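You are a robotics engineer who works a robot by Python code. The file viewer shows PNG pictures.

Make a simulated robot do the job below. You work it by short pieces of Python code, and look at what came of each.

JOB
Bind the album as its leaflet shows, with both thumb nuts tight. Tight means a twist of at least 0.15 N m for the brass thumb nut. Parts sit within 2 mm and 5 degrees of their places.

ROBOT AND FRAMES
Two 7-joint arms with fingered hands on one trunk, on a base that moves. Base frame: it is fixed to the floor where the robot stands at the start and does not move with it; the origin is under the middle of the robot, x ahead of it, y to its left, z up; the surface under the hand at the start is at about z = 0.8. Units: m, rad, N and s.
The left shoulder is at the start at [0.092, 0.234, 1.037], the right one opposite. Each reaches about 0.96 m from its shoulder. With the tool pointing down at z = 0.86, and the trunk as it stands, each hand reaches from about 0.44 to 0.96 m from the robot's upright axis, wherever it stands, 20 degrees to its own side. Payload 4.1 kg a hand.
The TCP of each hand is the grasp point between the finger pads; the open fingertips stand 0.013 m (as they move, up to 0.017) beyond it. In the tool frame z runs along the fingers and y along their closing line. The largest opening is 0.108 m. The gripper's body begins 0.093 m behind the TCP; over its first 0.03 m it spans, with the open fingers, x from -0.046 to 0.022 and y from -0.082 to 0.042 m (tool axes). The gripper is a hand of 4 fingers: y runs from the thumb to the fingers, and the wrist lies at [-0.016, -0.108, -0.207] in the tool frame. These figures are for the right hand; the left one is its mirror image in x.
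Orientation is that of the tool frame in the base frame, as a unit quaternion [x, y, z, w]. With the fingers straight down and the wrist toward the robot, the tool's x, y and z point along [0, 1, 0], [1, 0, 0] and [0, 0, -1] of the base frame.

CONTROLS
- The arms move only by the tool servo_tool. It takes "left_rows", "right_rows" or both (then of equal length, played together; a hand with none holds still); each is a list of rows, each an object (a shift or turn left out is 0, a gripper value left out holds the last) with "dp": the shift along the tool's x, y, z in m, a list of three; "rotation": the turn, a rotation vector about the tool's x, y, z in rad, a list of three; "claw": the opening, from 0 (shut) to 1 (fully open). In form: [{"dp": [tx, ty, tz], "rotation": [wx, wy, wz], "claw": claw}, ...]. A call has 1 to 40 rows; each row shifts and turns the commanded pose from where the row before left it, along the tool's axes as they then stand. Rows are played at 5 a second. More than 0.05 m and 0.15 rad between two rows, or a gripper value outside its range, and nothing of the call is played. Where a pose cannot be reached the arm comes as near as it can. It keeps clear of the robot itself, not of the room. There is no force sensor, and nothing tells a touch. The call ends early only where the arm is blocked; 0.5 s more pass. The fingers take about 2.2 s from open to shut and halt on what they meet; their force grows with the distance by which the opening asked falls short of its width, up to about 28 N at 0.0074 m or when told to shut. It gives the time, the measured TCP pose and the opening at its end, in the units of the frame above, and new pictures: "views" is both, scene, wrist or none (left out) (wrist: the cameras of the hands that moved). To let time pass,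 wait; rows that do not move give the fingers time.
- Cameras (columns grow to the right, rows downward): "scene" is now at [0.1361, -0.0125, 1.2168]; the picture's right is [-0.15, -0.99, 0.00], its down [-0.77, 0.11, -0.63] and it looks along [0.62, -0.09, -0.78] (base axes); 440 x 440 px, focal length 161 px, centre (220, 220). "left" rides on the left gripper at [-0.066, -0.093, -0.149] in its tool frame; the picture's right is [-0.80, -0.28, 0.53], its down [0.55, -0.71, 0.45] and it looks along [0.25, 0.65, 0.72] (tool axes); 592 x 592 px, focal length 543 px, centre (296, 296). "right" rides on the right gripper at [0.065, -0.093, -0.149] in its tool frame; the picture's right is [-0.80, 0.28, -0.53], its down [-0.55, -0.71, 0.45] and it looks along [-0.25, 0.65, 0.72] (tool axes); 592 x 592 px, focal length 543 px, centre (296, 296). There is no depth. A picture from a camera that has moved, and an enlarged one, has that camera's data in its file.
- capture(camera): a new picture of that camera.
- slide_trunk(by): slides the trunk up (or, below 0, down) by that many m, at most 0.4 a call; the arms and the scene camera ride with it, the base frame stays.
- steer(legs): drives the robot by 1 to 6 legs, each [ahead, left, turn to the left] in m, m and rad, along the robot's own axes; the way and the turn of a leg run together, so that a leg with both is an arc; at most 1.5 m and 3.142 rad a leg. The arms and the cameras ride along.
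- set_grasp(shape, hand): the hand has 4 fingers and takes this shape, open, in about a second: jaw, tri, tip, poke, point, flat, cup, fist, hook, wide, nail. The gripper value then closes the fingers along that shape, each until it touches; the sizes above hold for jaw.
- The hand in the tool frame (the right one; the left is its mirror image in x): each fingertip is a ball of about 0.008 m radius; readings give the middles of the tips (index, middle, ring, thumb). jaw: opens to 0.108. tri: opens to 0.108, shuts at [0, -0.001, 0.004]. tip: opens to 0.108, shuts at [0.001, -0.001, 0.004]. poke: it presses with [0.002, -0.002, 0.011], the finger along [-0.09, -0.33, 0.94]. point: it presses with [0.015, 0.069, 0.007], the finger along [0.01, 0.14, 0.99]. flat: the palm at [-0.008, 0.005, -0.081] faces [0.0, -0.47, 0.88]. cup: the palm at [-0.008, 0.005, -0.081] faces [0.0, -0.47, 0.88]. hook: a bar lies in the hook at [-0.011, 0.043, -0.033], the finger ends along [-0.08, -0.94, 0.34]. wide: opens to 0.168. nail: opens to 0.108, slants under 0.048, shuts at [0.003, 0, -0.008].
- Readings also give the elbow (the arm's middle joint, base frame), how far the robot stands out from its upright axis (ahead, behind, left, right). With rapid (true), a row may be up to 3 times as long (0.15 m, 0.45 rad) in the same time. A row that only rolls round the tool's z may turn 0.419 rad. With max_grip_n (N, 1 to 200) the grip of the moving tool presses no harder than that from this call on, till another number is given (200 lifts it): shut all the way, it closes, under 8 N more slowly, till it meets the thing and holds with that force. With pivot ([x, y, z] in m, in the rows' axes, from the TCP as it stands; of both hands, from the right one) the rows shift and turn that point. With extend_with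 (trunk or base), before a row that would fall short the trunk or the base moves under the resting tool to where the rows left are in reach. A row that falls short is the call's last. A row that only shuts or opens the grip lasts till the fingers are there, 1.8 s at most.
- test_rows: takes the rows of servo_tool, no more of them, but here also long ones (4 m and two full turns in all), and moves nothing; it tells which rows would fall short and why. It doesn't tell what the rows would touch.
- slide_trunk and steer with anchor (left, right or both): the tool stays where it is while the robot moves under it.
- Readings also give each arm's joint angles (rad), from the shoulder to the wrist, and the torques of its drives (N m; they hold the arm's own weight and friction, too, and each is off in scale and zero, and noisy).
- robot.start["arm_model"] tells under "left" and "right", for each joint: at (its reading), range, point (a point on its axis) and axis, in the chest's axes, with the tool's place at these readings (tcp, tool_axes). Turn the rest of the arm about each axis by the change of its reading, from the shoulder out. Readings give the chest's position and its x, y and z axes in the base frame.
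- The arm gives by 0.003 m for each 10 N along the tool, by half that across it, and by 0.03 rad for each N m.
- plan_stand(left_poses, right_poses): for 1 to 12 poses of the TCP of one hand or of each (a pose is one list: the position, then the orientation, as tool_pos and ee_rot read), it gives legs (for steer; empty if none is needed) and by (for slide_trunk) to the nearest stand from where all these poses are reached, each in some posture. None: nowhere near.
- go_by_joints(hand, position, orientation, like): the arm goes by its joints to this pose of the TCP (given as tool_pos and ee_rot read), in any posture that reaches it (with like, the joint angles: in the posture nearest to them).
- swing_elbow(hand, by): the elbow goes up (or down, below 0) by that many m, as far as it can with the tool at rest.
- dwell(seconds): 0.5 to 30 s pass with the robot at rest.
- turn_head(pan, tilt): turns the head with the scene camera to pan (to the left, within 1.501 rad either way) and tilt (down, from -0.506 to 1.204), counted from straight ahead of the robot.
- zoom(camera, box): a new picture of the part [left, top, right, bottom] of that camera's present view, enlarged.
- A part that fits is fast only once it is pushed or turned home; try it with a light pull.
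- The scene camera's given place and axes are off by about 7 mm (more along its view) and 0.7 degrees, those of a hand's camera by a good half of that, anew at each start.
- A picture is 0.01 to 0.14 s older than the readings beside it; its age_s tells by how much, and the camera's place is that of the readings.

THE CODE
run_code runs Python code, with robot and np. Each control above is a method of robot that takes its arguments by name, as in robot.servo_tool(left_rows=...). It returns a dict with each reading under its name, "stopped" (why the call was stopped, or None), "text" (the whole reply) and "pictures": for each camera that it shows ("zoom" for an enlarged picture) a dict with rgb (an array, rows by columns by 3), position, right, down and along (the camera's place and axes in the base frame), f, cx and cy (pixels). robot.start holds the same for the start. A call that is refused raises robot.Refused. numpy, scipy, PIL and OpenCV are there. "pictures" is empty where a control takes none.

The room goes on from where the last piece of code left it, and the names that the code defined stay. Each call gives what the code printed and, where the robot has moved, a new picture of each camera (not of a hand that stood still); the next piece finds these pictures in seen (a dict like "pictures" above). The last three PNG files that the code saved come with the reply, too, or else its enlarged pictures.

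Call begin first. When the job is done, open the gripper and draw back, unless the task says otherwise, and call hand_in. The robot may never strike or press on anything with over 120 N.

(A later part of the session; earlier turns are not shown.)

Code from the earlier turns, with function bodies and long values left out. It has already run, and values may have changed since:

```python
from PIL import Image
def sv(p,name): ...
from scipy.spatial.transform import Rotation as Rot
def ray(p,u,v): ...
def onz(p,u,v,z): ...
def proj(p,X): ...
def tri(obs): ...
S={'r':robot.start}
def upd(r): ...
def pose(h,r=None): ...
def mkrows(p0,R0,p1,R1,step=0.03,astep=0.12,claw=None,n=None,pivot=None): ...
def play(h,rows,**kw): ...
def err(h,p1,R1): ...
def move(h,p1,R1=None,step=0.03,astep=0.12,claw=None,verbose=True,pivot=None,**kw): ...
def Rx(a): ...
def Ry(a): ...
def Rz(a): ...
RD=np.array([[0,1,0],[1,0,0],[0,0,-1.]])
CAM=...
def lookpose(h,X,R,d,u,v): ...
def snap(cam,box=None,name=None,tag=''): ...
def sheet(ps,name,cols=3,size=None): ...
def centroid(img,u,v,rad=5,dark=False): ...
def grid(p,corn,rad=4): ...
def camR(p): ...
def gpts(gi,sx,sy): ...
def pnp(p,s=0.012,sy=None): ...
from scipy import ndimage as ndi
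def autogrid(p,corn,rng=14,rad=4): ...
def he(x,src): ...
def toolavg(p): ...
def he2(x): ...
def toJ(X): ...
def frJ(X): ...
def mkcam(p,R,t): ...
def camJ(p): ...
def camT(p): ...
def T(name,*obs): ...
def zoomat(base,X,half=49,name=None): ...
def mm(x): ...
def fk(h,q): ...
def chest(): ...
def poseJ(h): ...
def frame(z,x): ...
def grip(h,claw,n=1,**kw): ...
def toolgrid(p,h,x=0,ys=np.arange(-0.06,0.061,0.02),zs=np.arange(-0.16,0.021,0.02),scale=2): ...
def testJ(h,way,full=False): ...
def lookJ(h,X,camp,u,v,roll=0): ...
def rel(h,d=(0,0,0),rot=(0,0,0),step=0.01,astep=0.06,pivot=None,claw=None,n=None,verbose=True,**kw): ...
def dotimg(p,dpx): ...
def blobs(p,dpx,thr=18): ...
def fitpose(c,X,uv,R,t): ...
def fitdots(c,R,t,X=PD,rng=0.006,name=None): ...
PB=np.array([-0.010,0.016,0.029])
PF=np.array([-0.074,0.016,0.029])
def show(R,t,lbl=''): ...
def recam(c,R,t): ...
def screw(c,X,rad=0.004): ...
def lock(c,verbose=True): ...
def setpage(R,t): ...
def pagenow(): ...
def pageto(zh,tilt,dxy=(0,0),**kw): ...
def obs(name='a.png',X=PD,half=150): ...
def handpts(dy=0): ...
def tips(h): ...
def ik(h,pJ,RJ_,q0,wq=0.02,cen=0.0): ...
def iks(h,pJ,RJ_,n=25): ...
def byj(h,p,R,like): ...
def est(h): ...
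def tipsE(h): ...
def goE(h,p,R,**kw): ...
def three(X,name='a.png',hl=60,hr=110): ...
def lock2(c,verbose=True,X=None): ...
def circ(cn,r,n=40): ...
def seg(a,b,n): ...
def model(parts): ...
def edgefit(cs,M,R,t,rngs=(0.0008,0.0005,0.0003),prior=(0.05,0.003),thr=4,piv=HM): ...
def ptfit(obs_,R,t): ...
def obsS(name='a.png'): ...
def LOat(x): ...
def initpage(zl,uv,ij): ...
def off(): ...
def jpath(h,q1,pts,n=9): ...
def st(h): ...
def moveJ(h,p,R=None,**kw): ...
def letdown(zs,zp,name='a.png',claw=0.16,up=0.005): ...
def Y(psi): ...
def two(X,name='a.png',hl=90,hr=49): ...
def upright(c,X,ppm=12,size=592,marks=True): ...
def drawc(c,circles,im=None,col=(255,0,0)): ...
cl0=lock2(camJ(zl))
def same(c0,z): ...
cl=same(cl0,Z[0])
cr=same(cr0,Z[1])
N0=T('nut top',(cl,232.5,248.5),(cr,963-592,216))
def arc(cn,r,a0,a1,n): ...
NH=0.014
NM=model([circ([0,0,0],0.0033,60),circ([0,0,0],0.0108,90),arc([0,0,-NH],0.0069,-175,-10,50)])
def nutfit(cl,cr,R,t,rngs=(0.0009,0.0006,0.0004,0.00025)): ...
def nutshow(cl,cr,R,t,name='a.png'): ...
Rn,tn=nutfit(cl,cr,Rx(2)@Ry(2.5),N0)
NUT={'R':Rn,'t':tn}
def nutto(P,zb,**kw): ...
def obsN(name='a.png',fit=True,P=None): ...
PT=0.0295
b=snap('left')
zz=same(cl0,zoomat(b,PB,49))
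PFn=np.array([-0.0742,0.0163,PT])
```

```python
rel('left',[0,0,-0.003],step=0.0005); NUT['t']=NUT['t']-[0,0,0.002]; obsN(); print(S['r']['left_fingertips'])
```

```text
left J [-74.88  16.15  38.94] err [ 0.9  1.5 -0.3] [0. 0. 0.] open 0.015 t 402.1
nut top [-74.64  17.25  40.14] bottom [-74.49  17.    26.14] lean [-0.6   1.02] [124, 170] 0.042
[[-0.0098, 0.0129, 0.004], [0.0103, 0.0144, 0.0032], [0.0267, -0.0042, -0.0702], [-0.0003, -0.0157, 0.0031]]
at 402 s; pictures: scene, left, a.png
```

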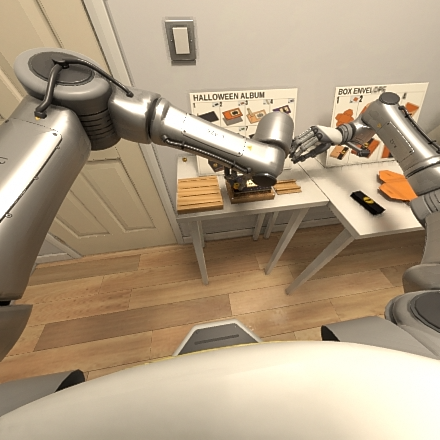

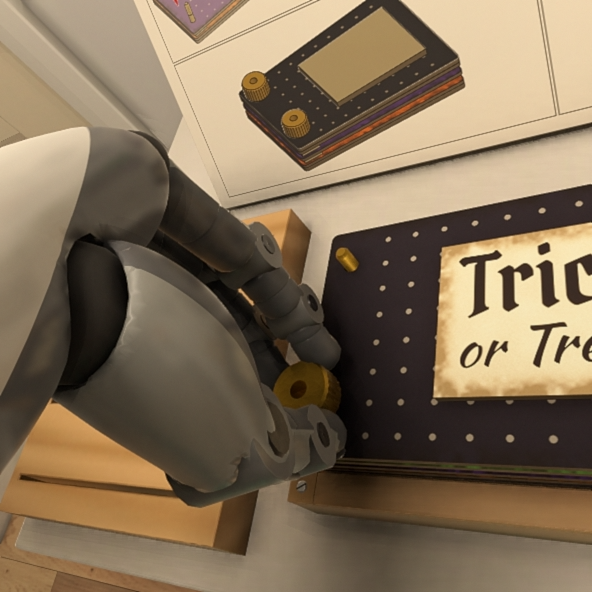

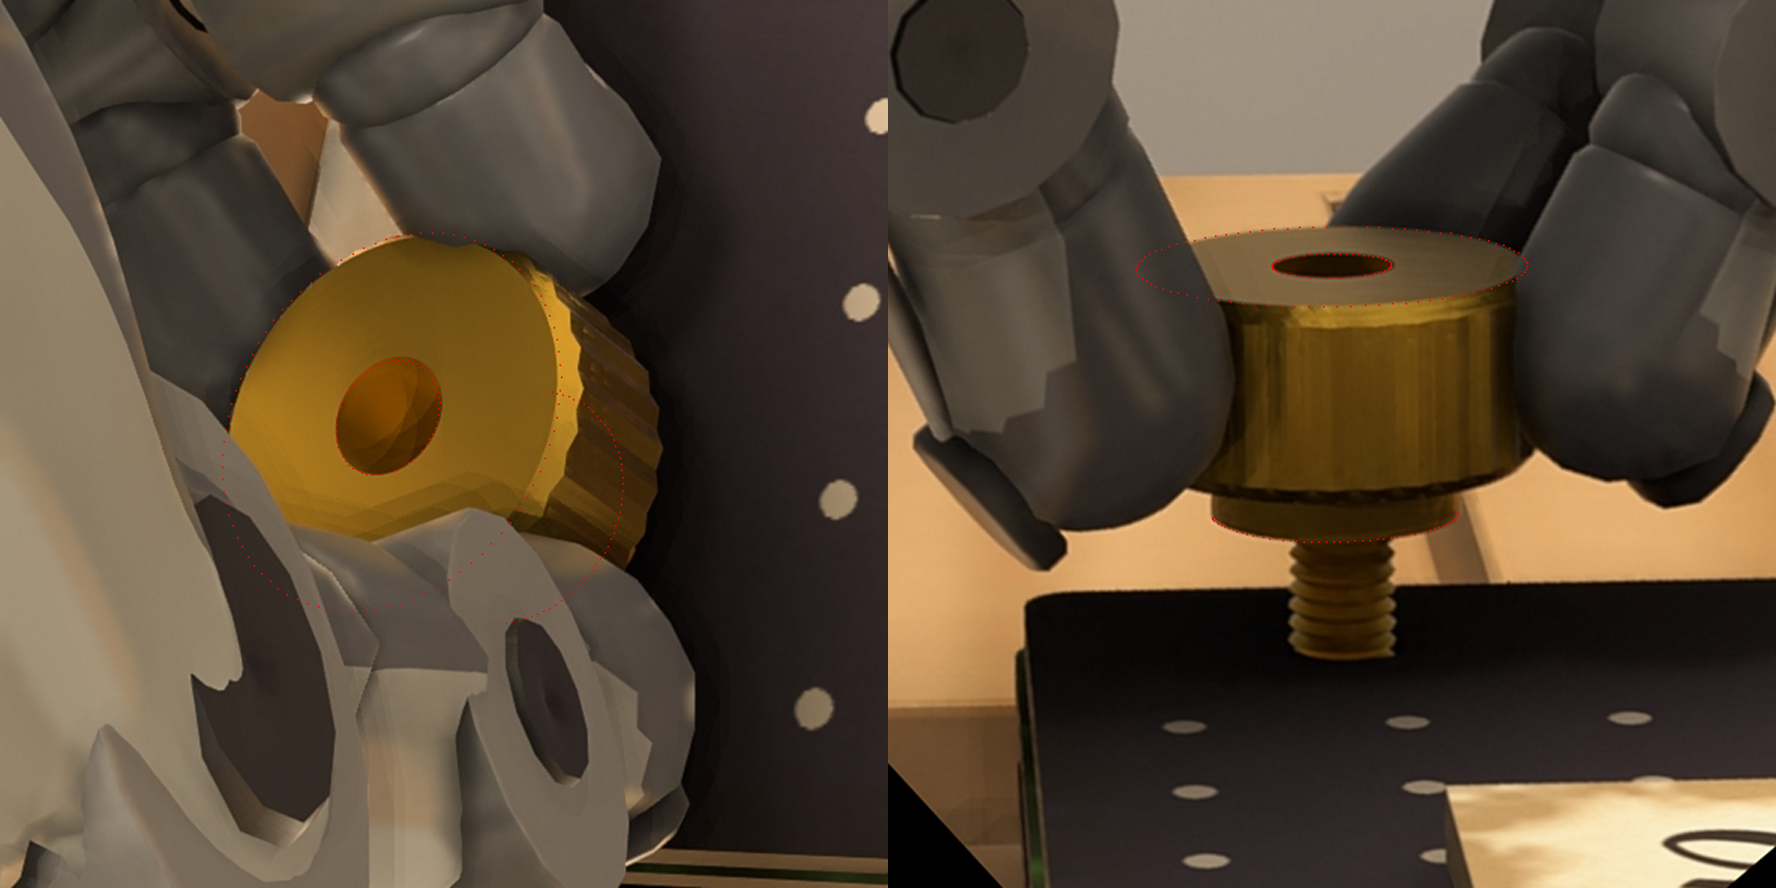

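```python
rel('left',[0.0003,-0.0006,-0.0015],step=0.0005); NUT['t']=NUT['t']+[0.0003,-0.0006,-0.001]; obsN(None); z0=NUT['t'][2]
rel('left',[0,0,-0.0015],step=0.0005); NUT['t']=NUT['t']-[0,0,0.0008]; obsN(); print(S['r']['left_fingertips'])
```

```text
left J [-74.62  14.01  39.24] err [-0.  -1.5  1.8] [0. 0. 0.] open 0.0141 t 403.4
nut top [-73.33  16.45  39.57] bottom [-73.6   16.55  25.58] lean [ 1.11 -0.41] [119, 165] 0.047
left J [-74.08  14.49  36.04] err [ 0.5  0.5 -1.7] [0. 0. 0.] open 0.0138 t 404.5
nut top [-74.01  16.01  38.1 ] bottom [-74.23  16.15  24.1 ] lean [ 0.89 -0.54] [122, 164] 0.048
[[-0.0103, 0.0132, 0.0052], [0.0103, 0.0144, 0.0032], [0.0267, -0.0042, -0.0702], [-0.0003, -0.0157, 0.0031]]
at 404 s; pictures: scene, a.png
```

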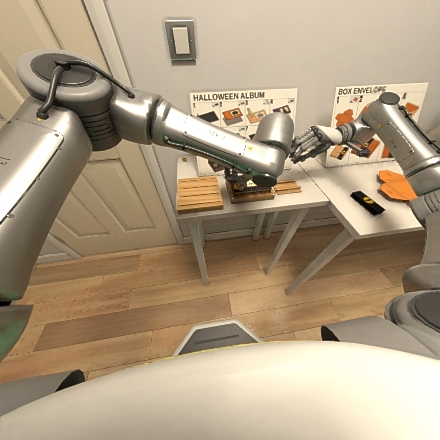

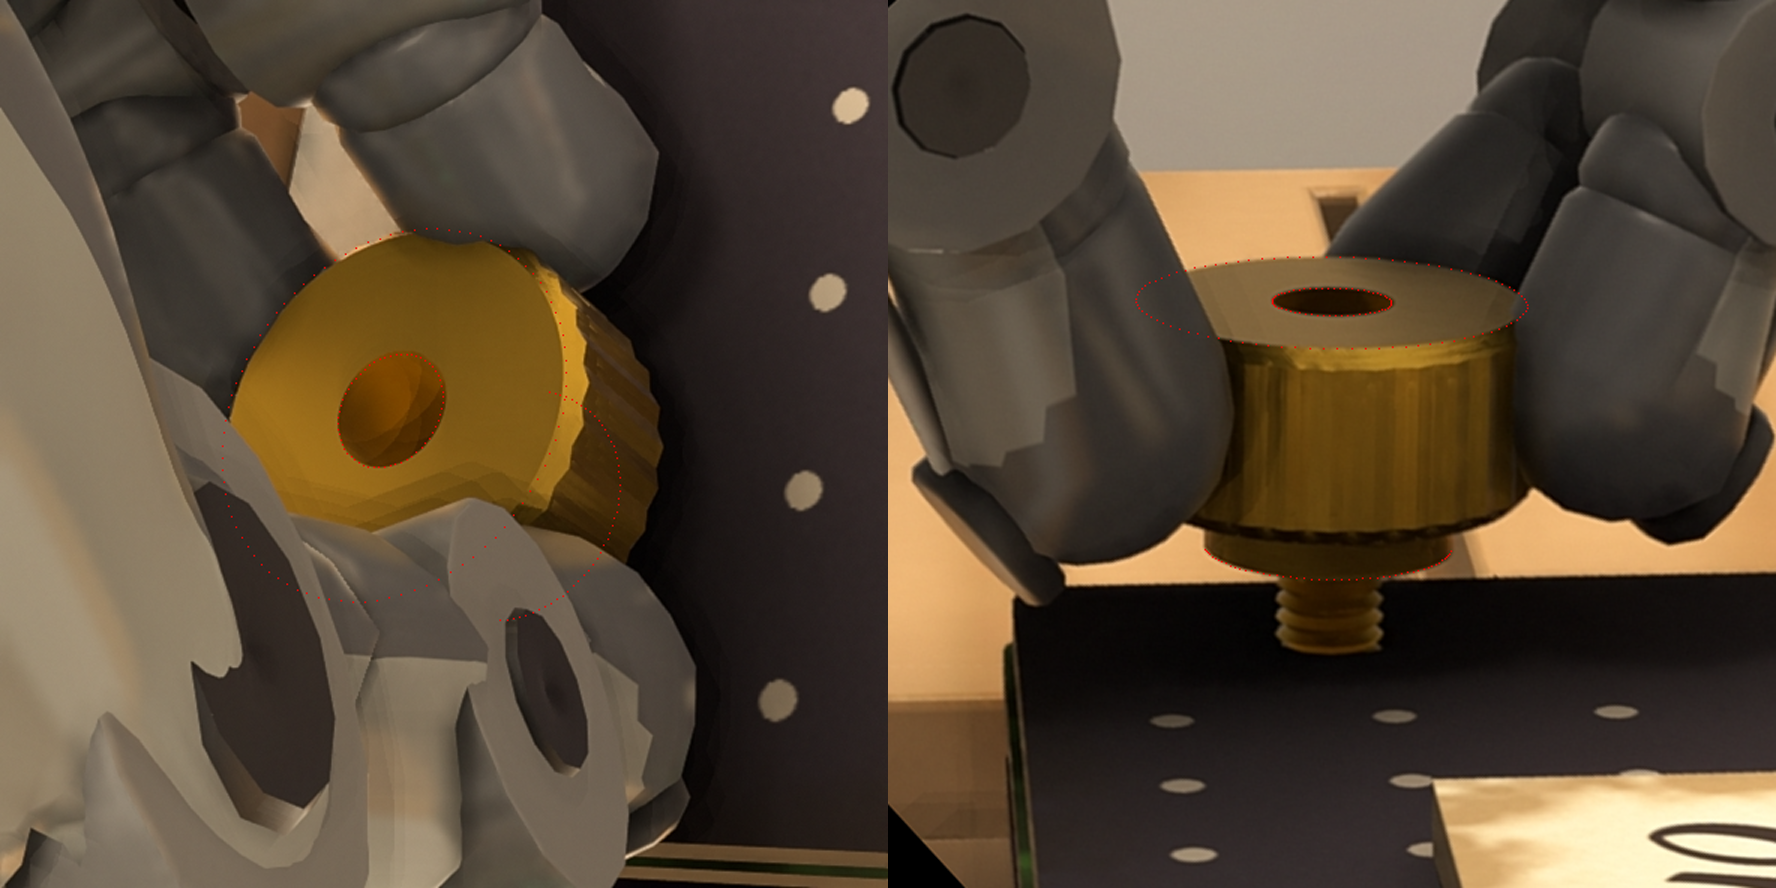

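```python
for i in range(2):
    z0=NUT['t'][2]
    rel('left',[0,0,-0.0012],step=0.0005); NUT['t']=NUT['t']-[0,0,0.0006]; obsN()
    if z0-NUT['t'][2]<0.0004: break
print(S['r']['left_fingertips'])
```

```text
left J [-75.64  13.66  35.54] err [-1.6 -0.8  0.7] [0. 0. 0.] open 0.0133 t 406.3
nut top [-75.04  14.93  38.03] bottom [-75.27  14.53  24.04] lean [0.93 1.64] [104, 82] 0.104
[[-0.0087, 0.0128, 0.0046], [0.0103, 0.0144, 0.0032], [0.0267, -0.0042, -0.0702], [-0.0003, -0.0157, 0.0031]]
at 407 s; pictures: scene, a.png
```

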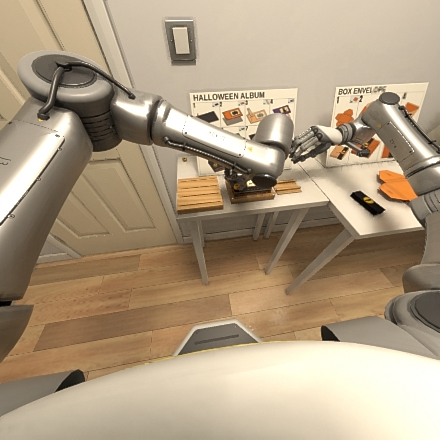

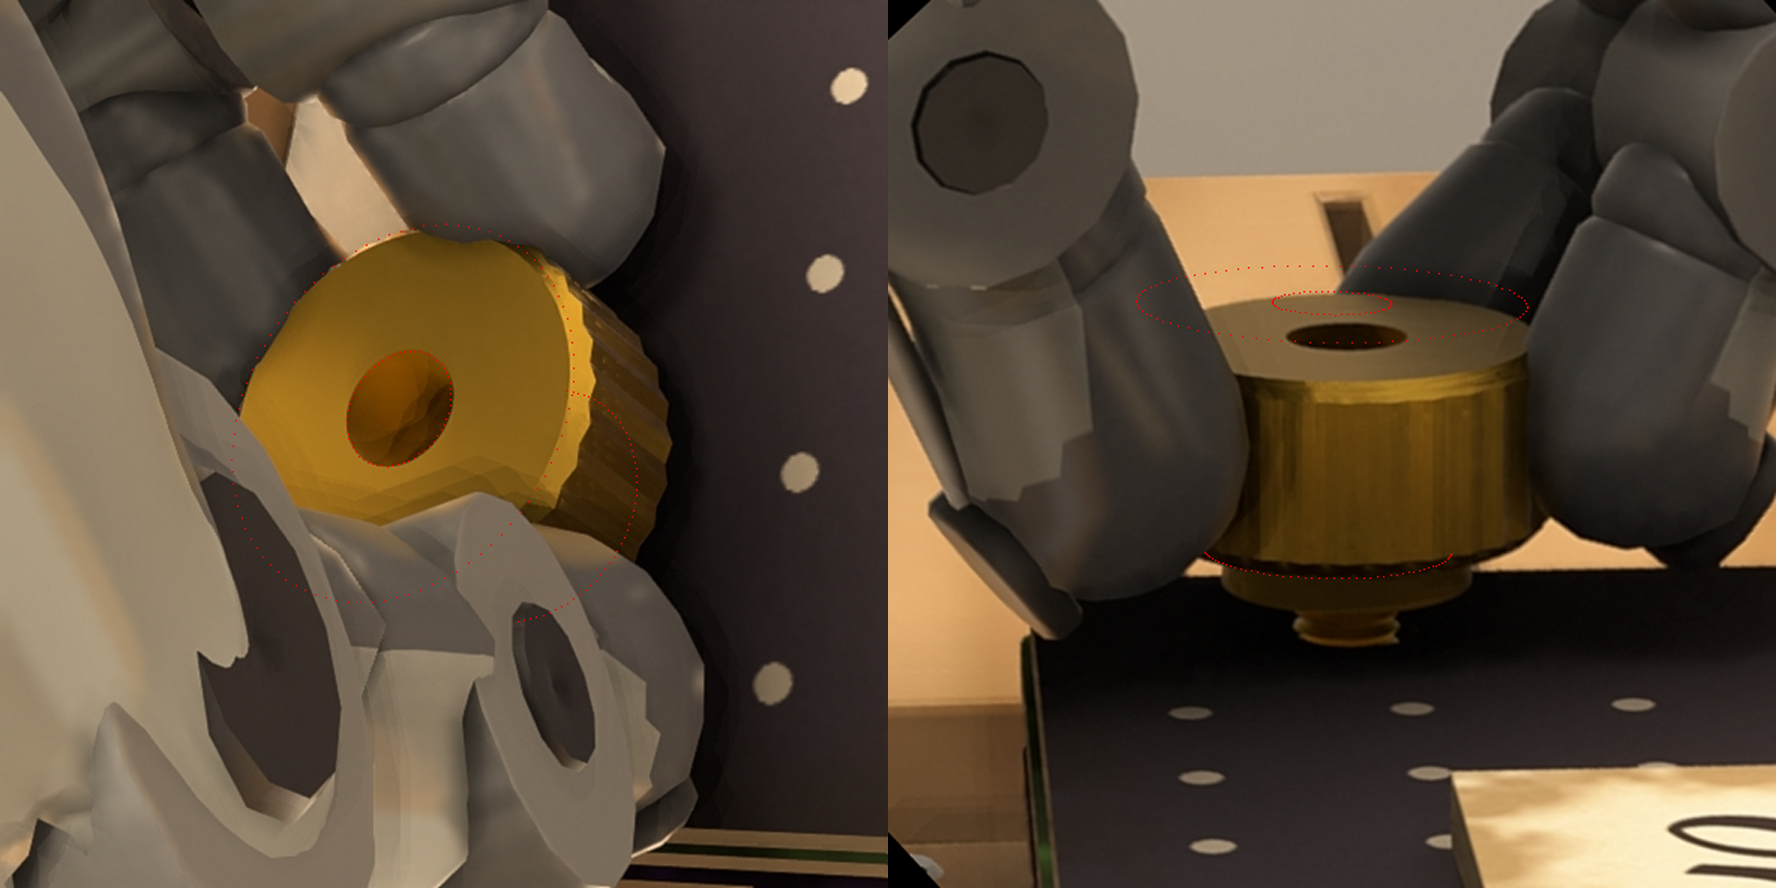

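```python
def nutz(P,z0=0.030,z1=0.046):
    "height of an upright nut on the post at P: scan with the top-hole and collar edges in the side camera"
    cl,cr=NUT['c'][:2]; best=[]
    ims=[(c,np.linalg.norm(np.stack([ndi.gaussian_gradient_magnitude(c['rgb'][...,k].astype(float),1.2) for k in range(3)],-1),axis=2)) for c in (cl,cr)]
    X=NM[0][:150]
    for z in np.arange(z0,z1,0.0001):
        s=0
        for c,g in ims:
            q=proj(c,X+[P[0],P[1],z]); s+=np.minimum(ndi.map_coordinates(g,[q[:,1]-.5,q[:,0]-.5],order=1),8).mean()
        best.append((s,z))
    return max(best)[1]
def obsP(P,name='a.png'):
    NUT['R']=np.eye(3); NUT['t']=np.array([P[0],P[1],NUT['t'][2]]); obsN(None,fit=False)
    z=nutz(P); cl,cr=NUT['c'][:2]
    NUT['R'],NUT['t']=nutfit(cl,cr,np.eye(3),np.array([P[0],P[1],z]))
    if name: nutshow(cl,cr,NUT['R'],NUT['t'],name)
obsP(PFn,None)
grip('left',0.30)
obsP(PFn)
tp,tR,_=est('left'); print(mm(tp),Rot.from_matrix(tR@RD.T).as_euler('xyz',degrees=True))
```

```text
nut top [-74.14  16.6   35.69] bottom [-74.15  16.54  21.69] lean [0.01 0.24] [120, 162] 0.057
left opening 0.0322 [[-0.0088, 0.0234, 0.0048], [0.009, 0.0235, 0.0041], [0.0264, -0.0064, -0.0602], [0.0019, -0.0238, 0.0027]]
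nut top [-74.13  16.27  35.64] bottom [-74.11  16.18  21.64] lean [-0.1   0.38] [128, 191] 0.06
[-74.86  13.66  35.94] [-1.8273 -1.8147 29.8371]
at 408 s; pictures: scene, left, a.png
```

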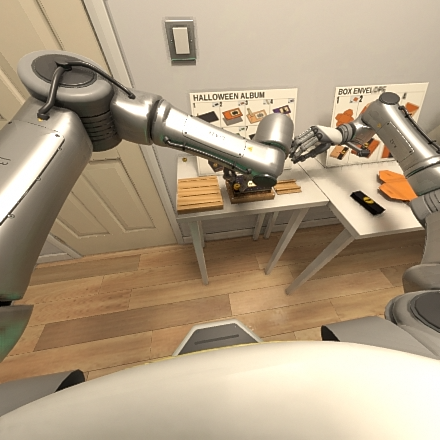

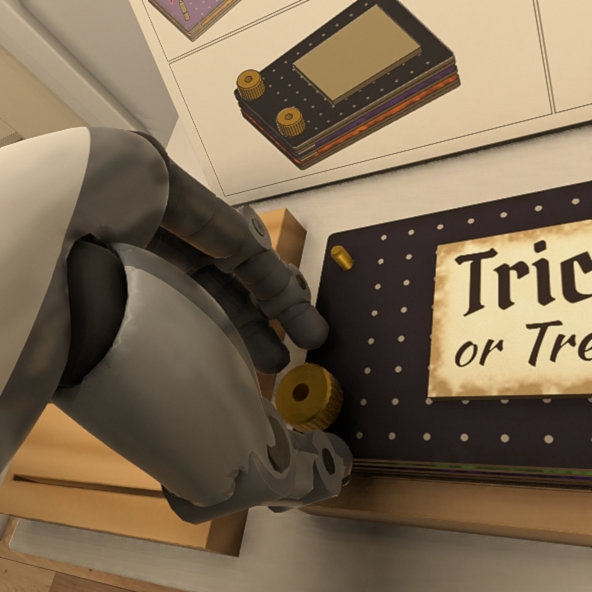

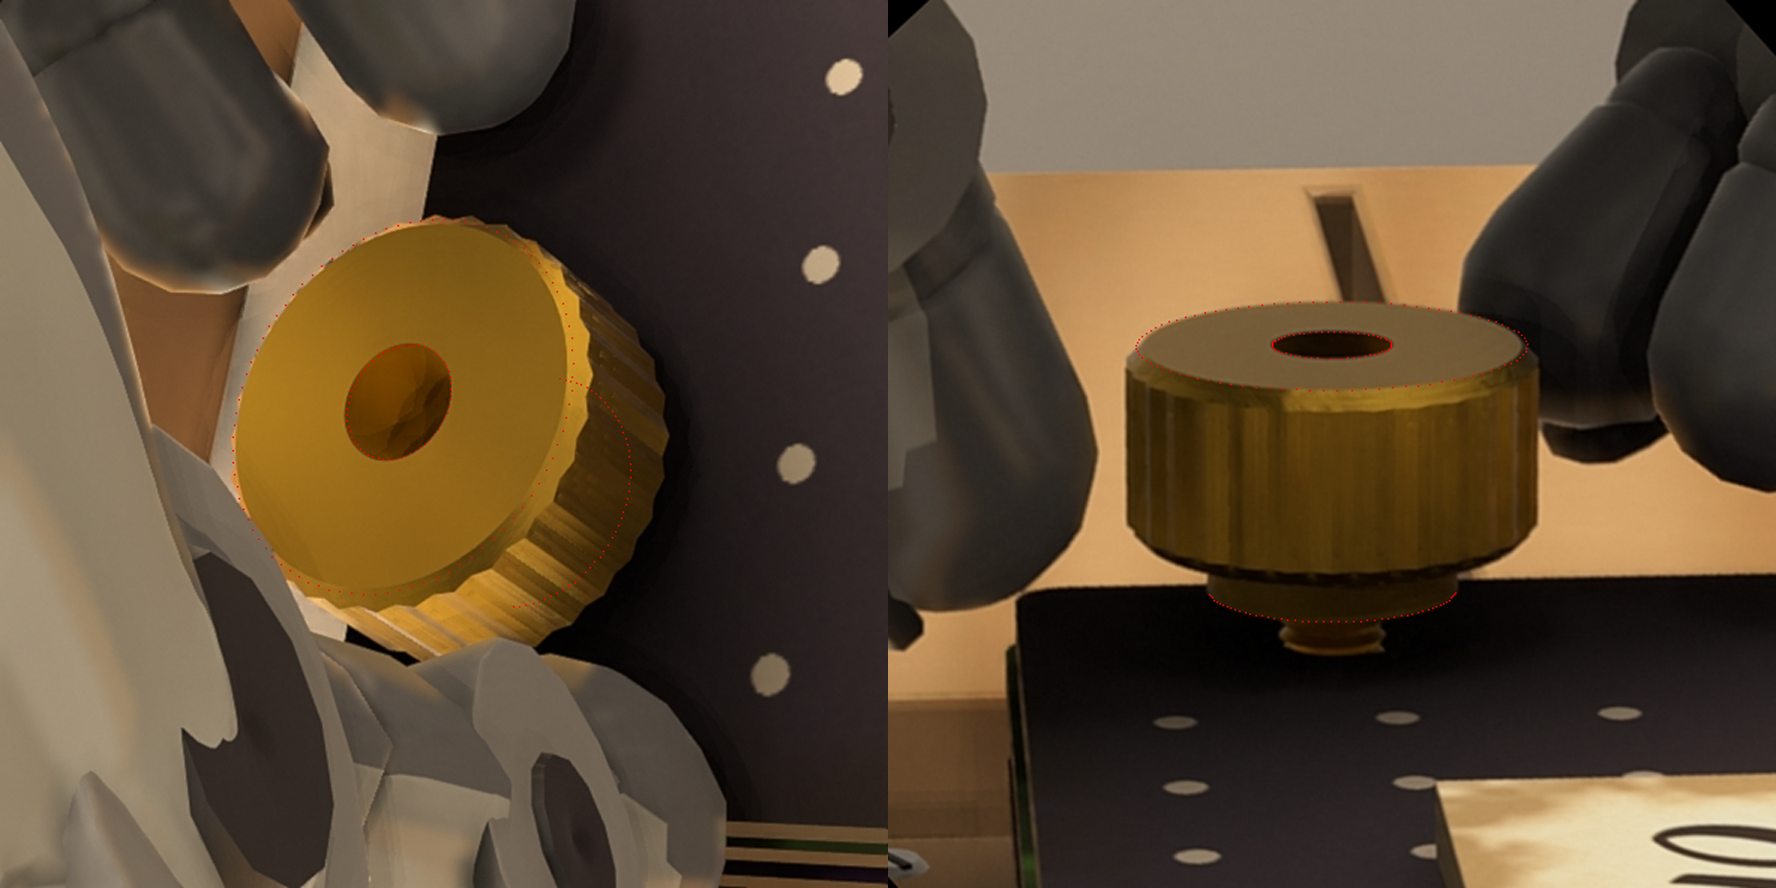

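```python
def estL():
    b=snap('left'); c=lock2(camJ(b),False); Rc=np.array([c['right'],c['down'],c['along']]).T
    R=Rc@CAM['left']['At'].T; return c['position']-R@CAM['left']['pt'],R
NOFF=np.array([0,0.0008,0])
def center(P,z,psi,step=0.002,astep=0.14,tol=0.0007,n=2):
    for i in range(n+1):
        tp,tR=estL(); R=Y(psi); p=np.array([P[0],P[1],z])-R@NOFF
        d=p-tp; rv=np.degrees(Rot.from_matrix(R@tR.T).as_rotvec())
        if i==n or (np.linalg.norm(d)<tol and np.linalg.norm(rv)<0.6): break
        rel('left',d*(1 if i==0 else 0.7),rv*(1 if i==0 else 0.7),step=step,astep=astep,verbose=False)
    print('centred: off',mm(-d),'rot',np.round(-rv,2))
def roll(deg,dz=0,astep=0.14,**kw):
    "roll the left hand about its own axis through the nut; deg>0 is clockwise seen from above"
    n=int(np.ceil(abs(np.radians(deg))/astep))
    return play('left',[{'dp':[0,0,float(dz/n)],'rotation':[0,0,float(np.radians(deg)/n)]}]*n,pivot=[float(x) for x in NOFF],**kw)
def psi():
    y=poseJ('left')[1][:,1]; a=np.degrees(np.arctan2(y[1],y[0])); return a-360 if a>100 else a
center(PFn,0.0362,40)
grip('left',0.0,max_grip_n=10); obsP(PFn,'a.png')
roll(90,0.00025); print(psi(),mm(estL()[0]),S['r']['left_fingertips'],S['r']['left_joint torques']); obsP(PFn,'b.png')
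```

```text
centred: off [-0.23  0.51 -0.41] rot [-0.03  0.2   0.19]
left opening 0.0156 [[-0.009, 0.0154, 0.0054], [0.0106, 0.0148, 0.0042], [0.0267, -0.0073, -0.0632], [0.0001, -0.0167, 0.0032]]
nut top [-74.24  16.42  35.61] bottom [-74.16  16.35  21.61] lean [-0.32  0.28] [132, 161] 0.054
-49.86602882709845 [-74.55  17.1   35.9 ] [[-0.0093, 0.0141, 0.0046], [0.0104, 0.0137, 0.0035], [0.0266, -0.0053, -0.0709], [-0.0004, -0.0161, 0.0034]] [17.71, 6.7, 10.74, -3.69, -1.42, 0.53, -0.26]
nut top [-73.83  16.28  35.38] bottom [-74.13  16.18  21.38] lean [1.26 0.37] [112, 82] 0.068
at 414 s; pictures: scene, left, a.png, b.png
```

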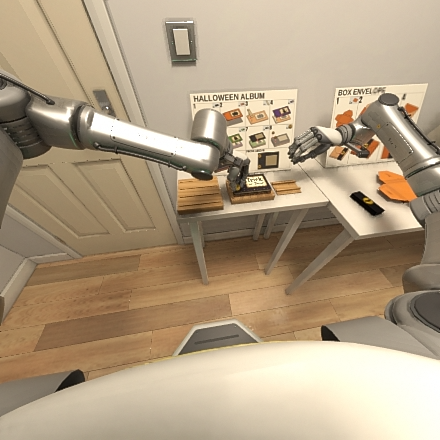

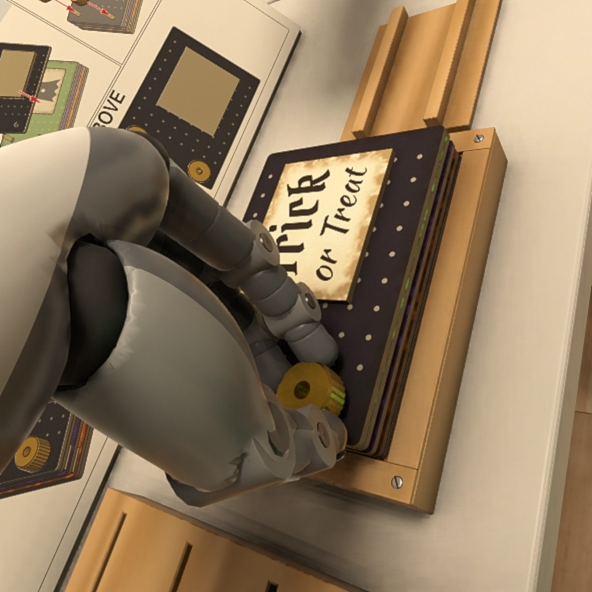

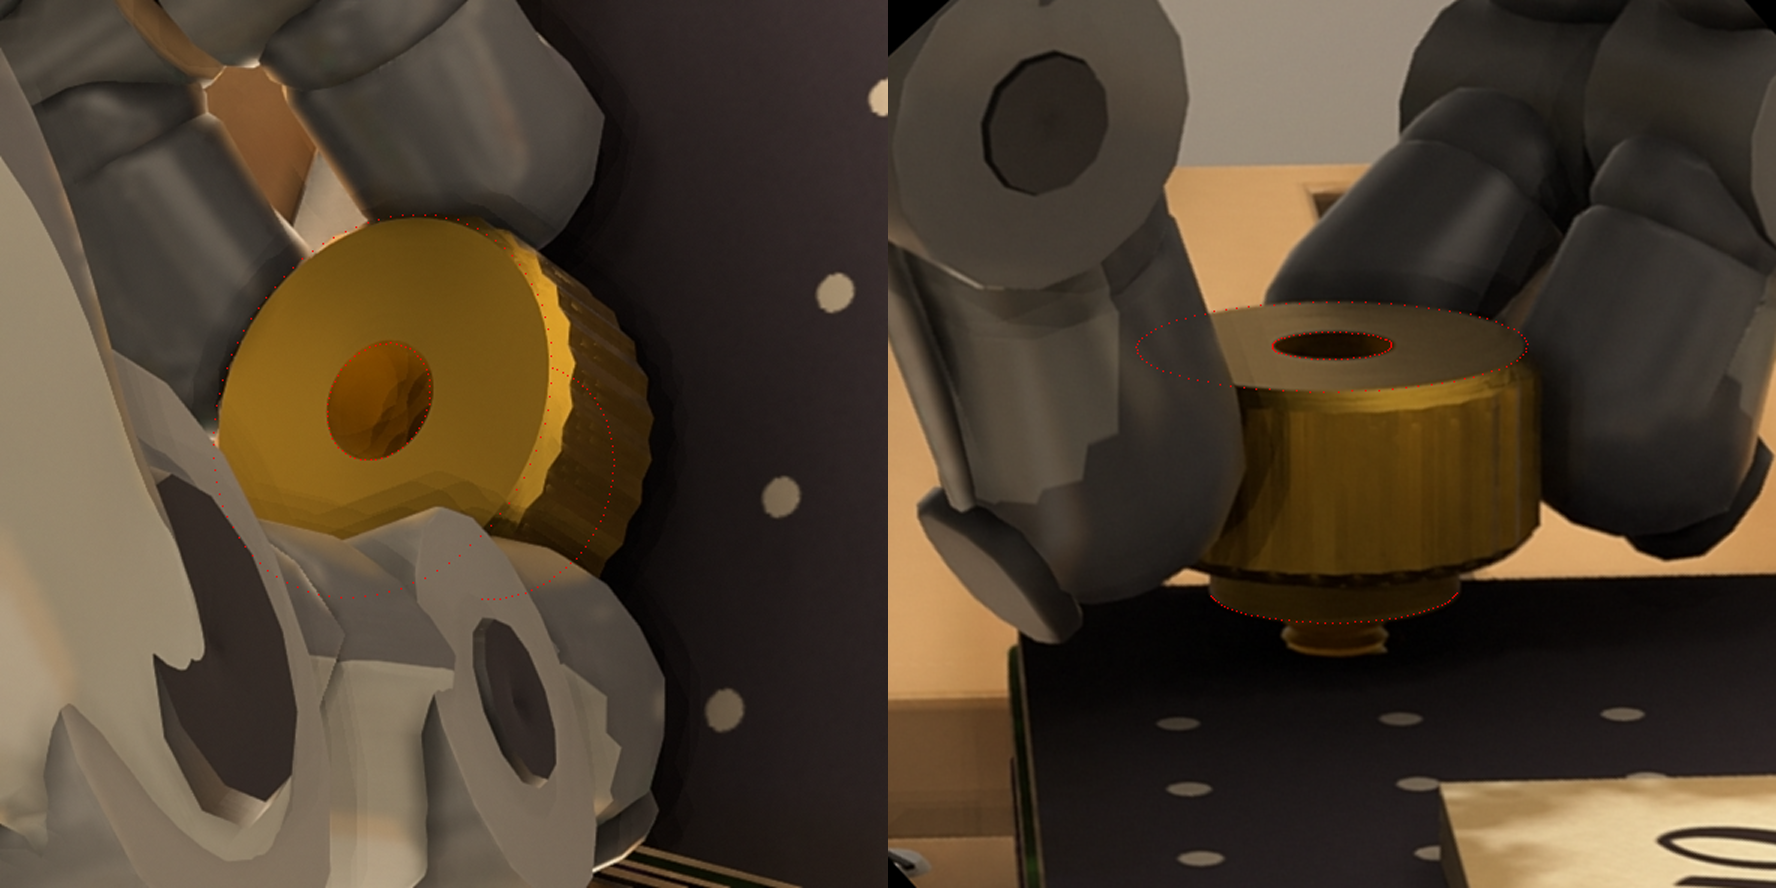

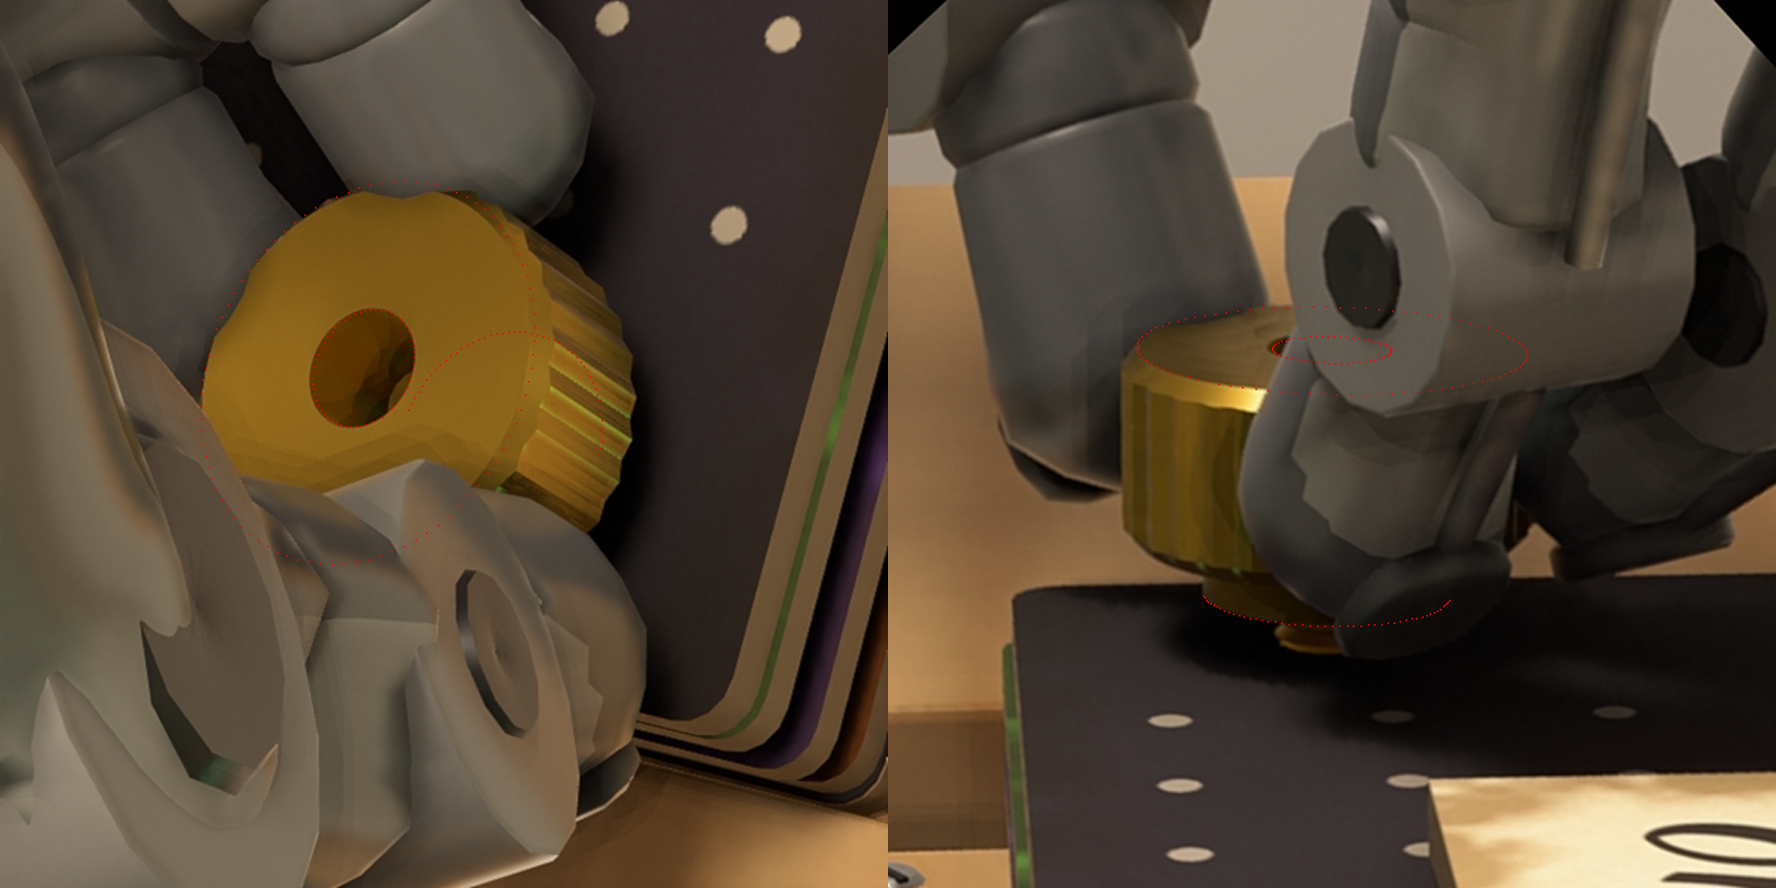

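```python
roll(88,0.00025); print(psi(),mm(estL()[0]),S['r']['left_fingertips']); st('left')
grip('left',0.29)
roll(-178,0,astep=0.2); print(psi(),mm(estL()[0]))
obsP(PFn,'a.png')
```

```text
-137.981790154362 [-73.34  16.86  35.42] [[-0.0094, 0.0134, 0.0045], [0.0104, 0.0137, 0.0035], [0.0266, -0.0053, -0.0709], [-0.0004, -0.0161, 0.0034]]
left [-73.83  17.42  34.64] [ 1.634  0.346 -1.169  1.246  2.201 -1.433 -1.18 ] elbow [-0.175  0.365  0.242]
left opening 0.0308 [[-0.0087, 0.023, 0.0054], [0.0091, 0.0227, 0.0042], [0.0271, -0.0079, -0.0601], [0.0026, -0.0235, 0.0036]]
39.98776149786616 [-74.36  15.65  35.9 ]
nut top [-74.05  16.61  35.1 ] bottom [-74.    16.53  21.1 ] lean [-0.2   0.31] [137, 188] 0.055
at 422 s; pictures: scene, left, a.png
```

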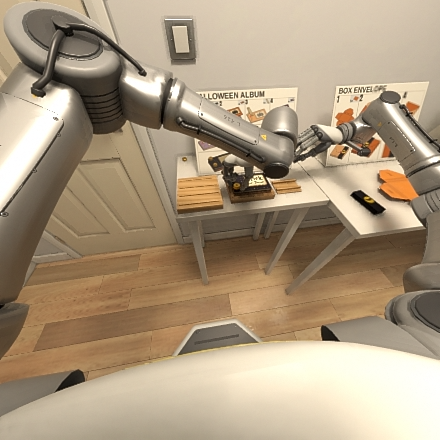

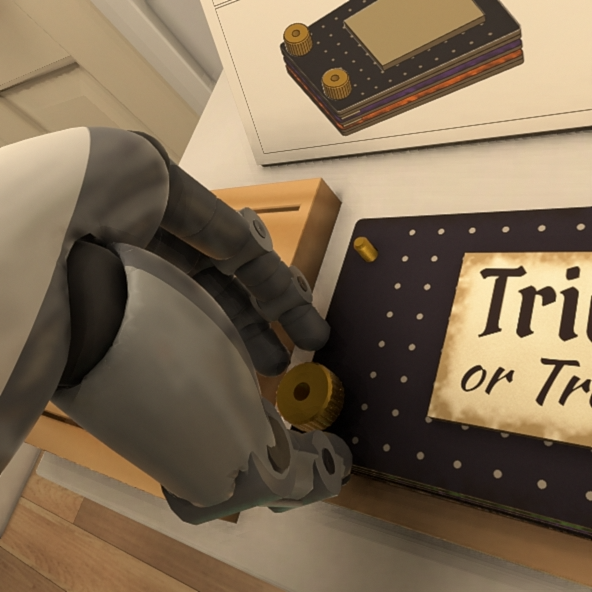

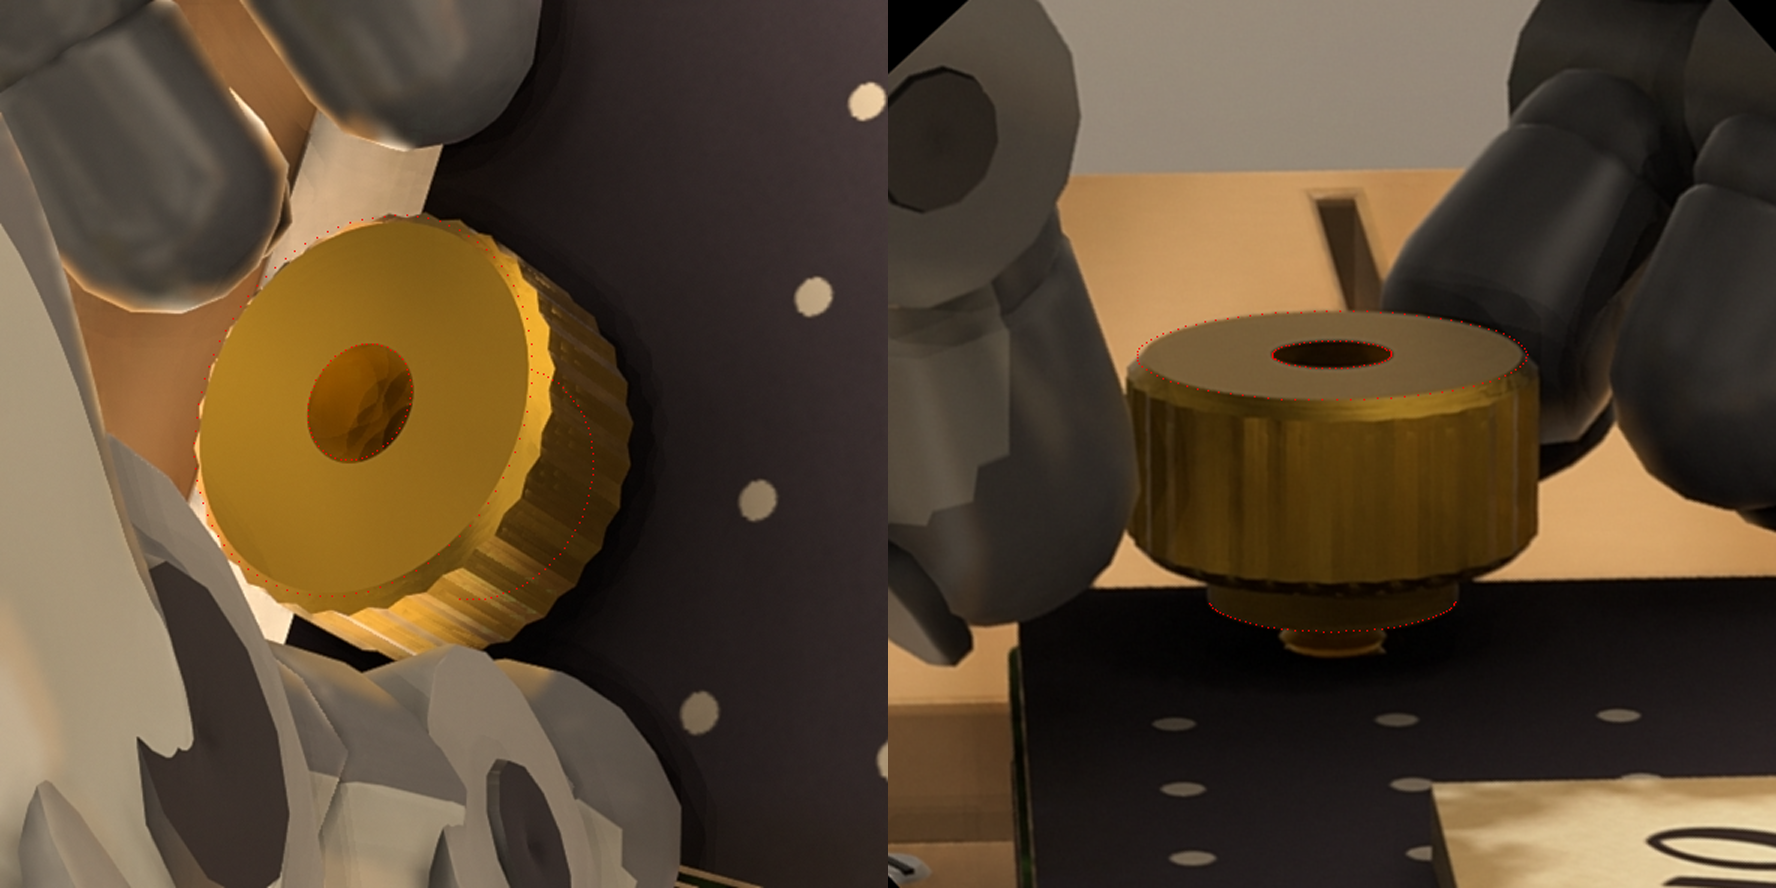

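```python
def stroke(P,psi0,deg,force=10,name=None):
    zt=NUT['t'][2]; center(P,max(zt+0.0008,0.0345),psi0)
    grip('left',0.0,max_grip_n=force)
    dz=0.001*deg/360 if zt>0.0338 else 0
    r=roll(deg,dz); print('  psi',round(psi(),1),mm(estL()[0]),S['r']['left_fingertips'])
    if abs(psi()-(psi0-deg))>4: st('left'); raise RuntimeError('short')
    grip('left',0.29); roll(-deg,0,astep=0.2); obsP(P,name)
for i in range(4):
    z0=NUT['t'][2]; stroke(PFn,40,178,name='a.png')
    if z0-NUT['t'][2]<0.0003: print('slow'); break
```

```text
centred: off [ 0.45 -0.13  0.  ] rot [-0.05 -0.31  0.4 ]
left opening 0.0139 [[-0.0104, 0.0131, 0.0045], [0.0088, 0.0128, 0.0035], [0.0272, -0.0079, -0.0631], [0.0004, -0.0165, 0.0031]]
  psi -138.1 [-73.16  16.78  35.75] [[-0.0087, 0.0151, 0.0051], [0.009, 0.0148, 0.0036], [0.0267, -0.0039, -0.0712], [0.0004, -0.0165, 0.0031]]
left opening 0.0305 [[-0.0093, 0.024, 0.0051], [0.0091, 0.0245, 0.0043], [0.0265, -0.0082, -0.0613], [0.0017, -0.0234, 0.0032]]
nut top [-74.06  16.77  34.62] bottom [-74.01  16.73  20.62] lean [-0.22  0.15] [131, 184] 0.051
centred: off [ 0.03 -0.32  0.33] rot [-0.   -0.09 -0.06]
left opening 0.0171 [[-0.0091, 0.0143, 0.004], [0.01, 0.0155, 0.0041], [0.0273, -0.0072, -0.0644], [-0.0005, -0.0165, 0.0027]]
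  psi -138.5 [-73.1   17.24  35.01] [[-0.0091, 0.0143, 0.004], [0.0088, 0.0151, 0.0042], [0.0272, -0.004, -0.0712], [-0.0003, -0.0162, 0.0033]]
left opening 0.0302 [[-0.0097, 0.0228, 0.004], [0.0091, 0.024, 0.0044], [0.0269, -0.0082, -0.0602], [0.0006, -0.0228, 0.0034]]
nut top [-74.07  16.65  34.18] bottom [-74.02  16.58  20.18] lean [-0.18  0.27] [127, 195] 0.054
centred: off [ 0.35 -0.1  -0.29] rot [ 0.23 -0.29  0.06]
left opening 0.0163 [[-0.0099, 0.0141, 0.0038], [0.0104, 0.015, 0.004], [0.0265, -0.0079, -0.0642], [0.0, -0.016, 0.0032]]
  psi -138.3 [-72.71  17.74  34.27] [[-0.0098, 0.0156, 0.0044], [0.0104, 0.015, 0.004], [0.0275, -0.004, -0.0705], [0.0, -0.016, 0.0032]]
left opening 0.0318 [[-0.0106, 0.0233, 0.0047], [0.0097, 0.024, 0.0035], [0.0277, -0.0082, -0.0593], [0.0024, -0.0241, 0.003]]
nut top [-74.05  16.85  33.69] bottom [-74.    16.8   19.69] lean [-0.19  0.23] [134, 197] 0.056
centred: off [ 0.21 -0.08  0.32] rot [-0.04 -0.26 -0.53]
left opening 0.0148 [[-0.0102, 0.0132, 0.005], [0.0089, 0.0142, 0.0036], [0.0278, -0.0084, -0.065], [-0.0005, -0.0174, 0.0025]]
  psi -138.6 [-73.25  16.77  34.36] [[-0.01, 0.0139, 0.0055], [0.0089, 0.0142, 0.0036], [0.0272, -0.0035, -0.071], [-0.0005, -0.0174, 0.0025]]
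left opening 0.0323 [[-0.0091, 0.0249, 0.0036], [0.0093, 0.0237, 0.004], [0.0269, -0.0083, -0.0607], [0.0012, -0.0246, 0.0029]]
nut top [-74.02  16.95  33.14] bottom [-73.95  16.87  19.14] lean [-0.29  0.31] [137, 192] 0.048
at 470 s; pictures: scene, a.png
```

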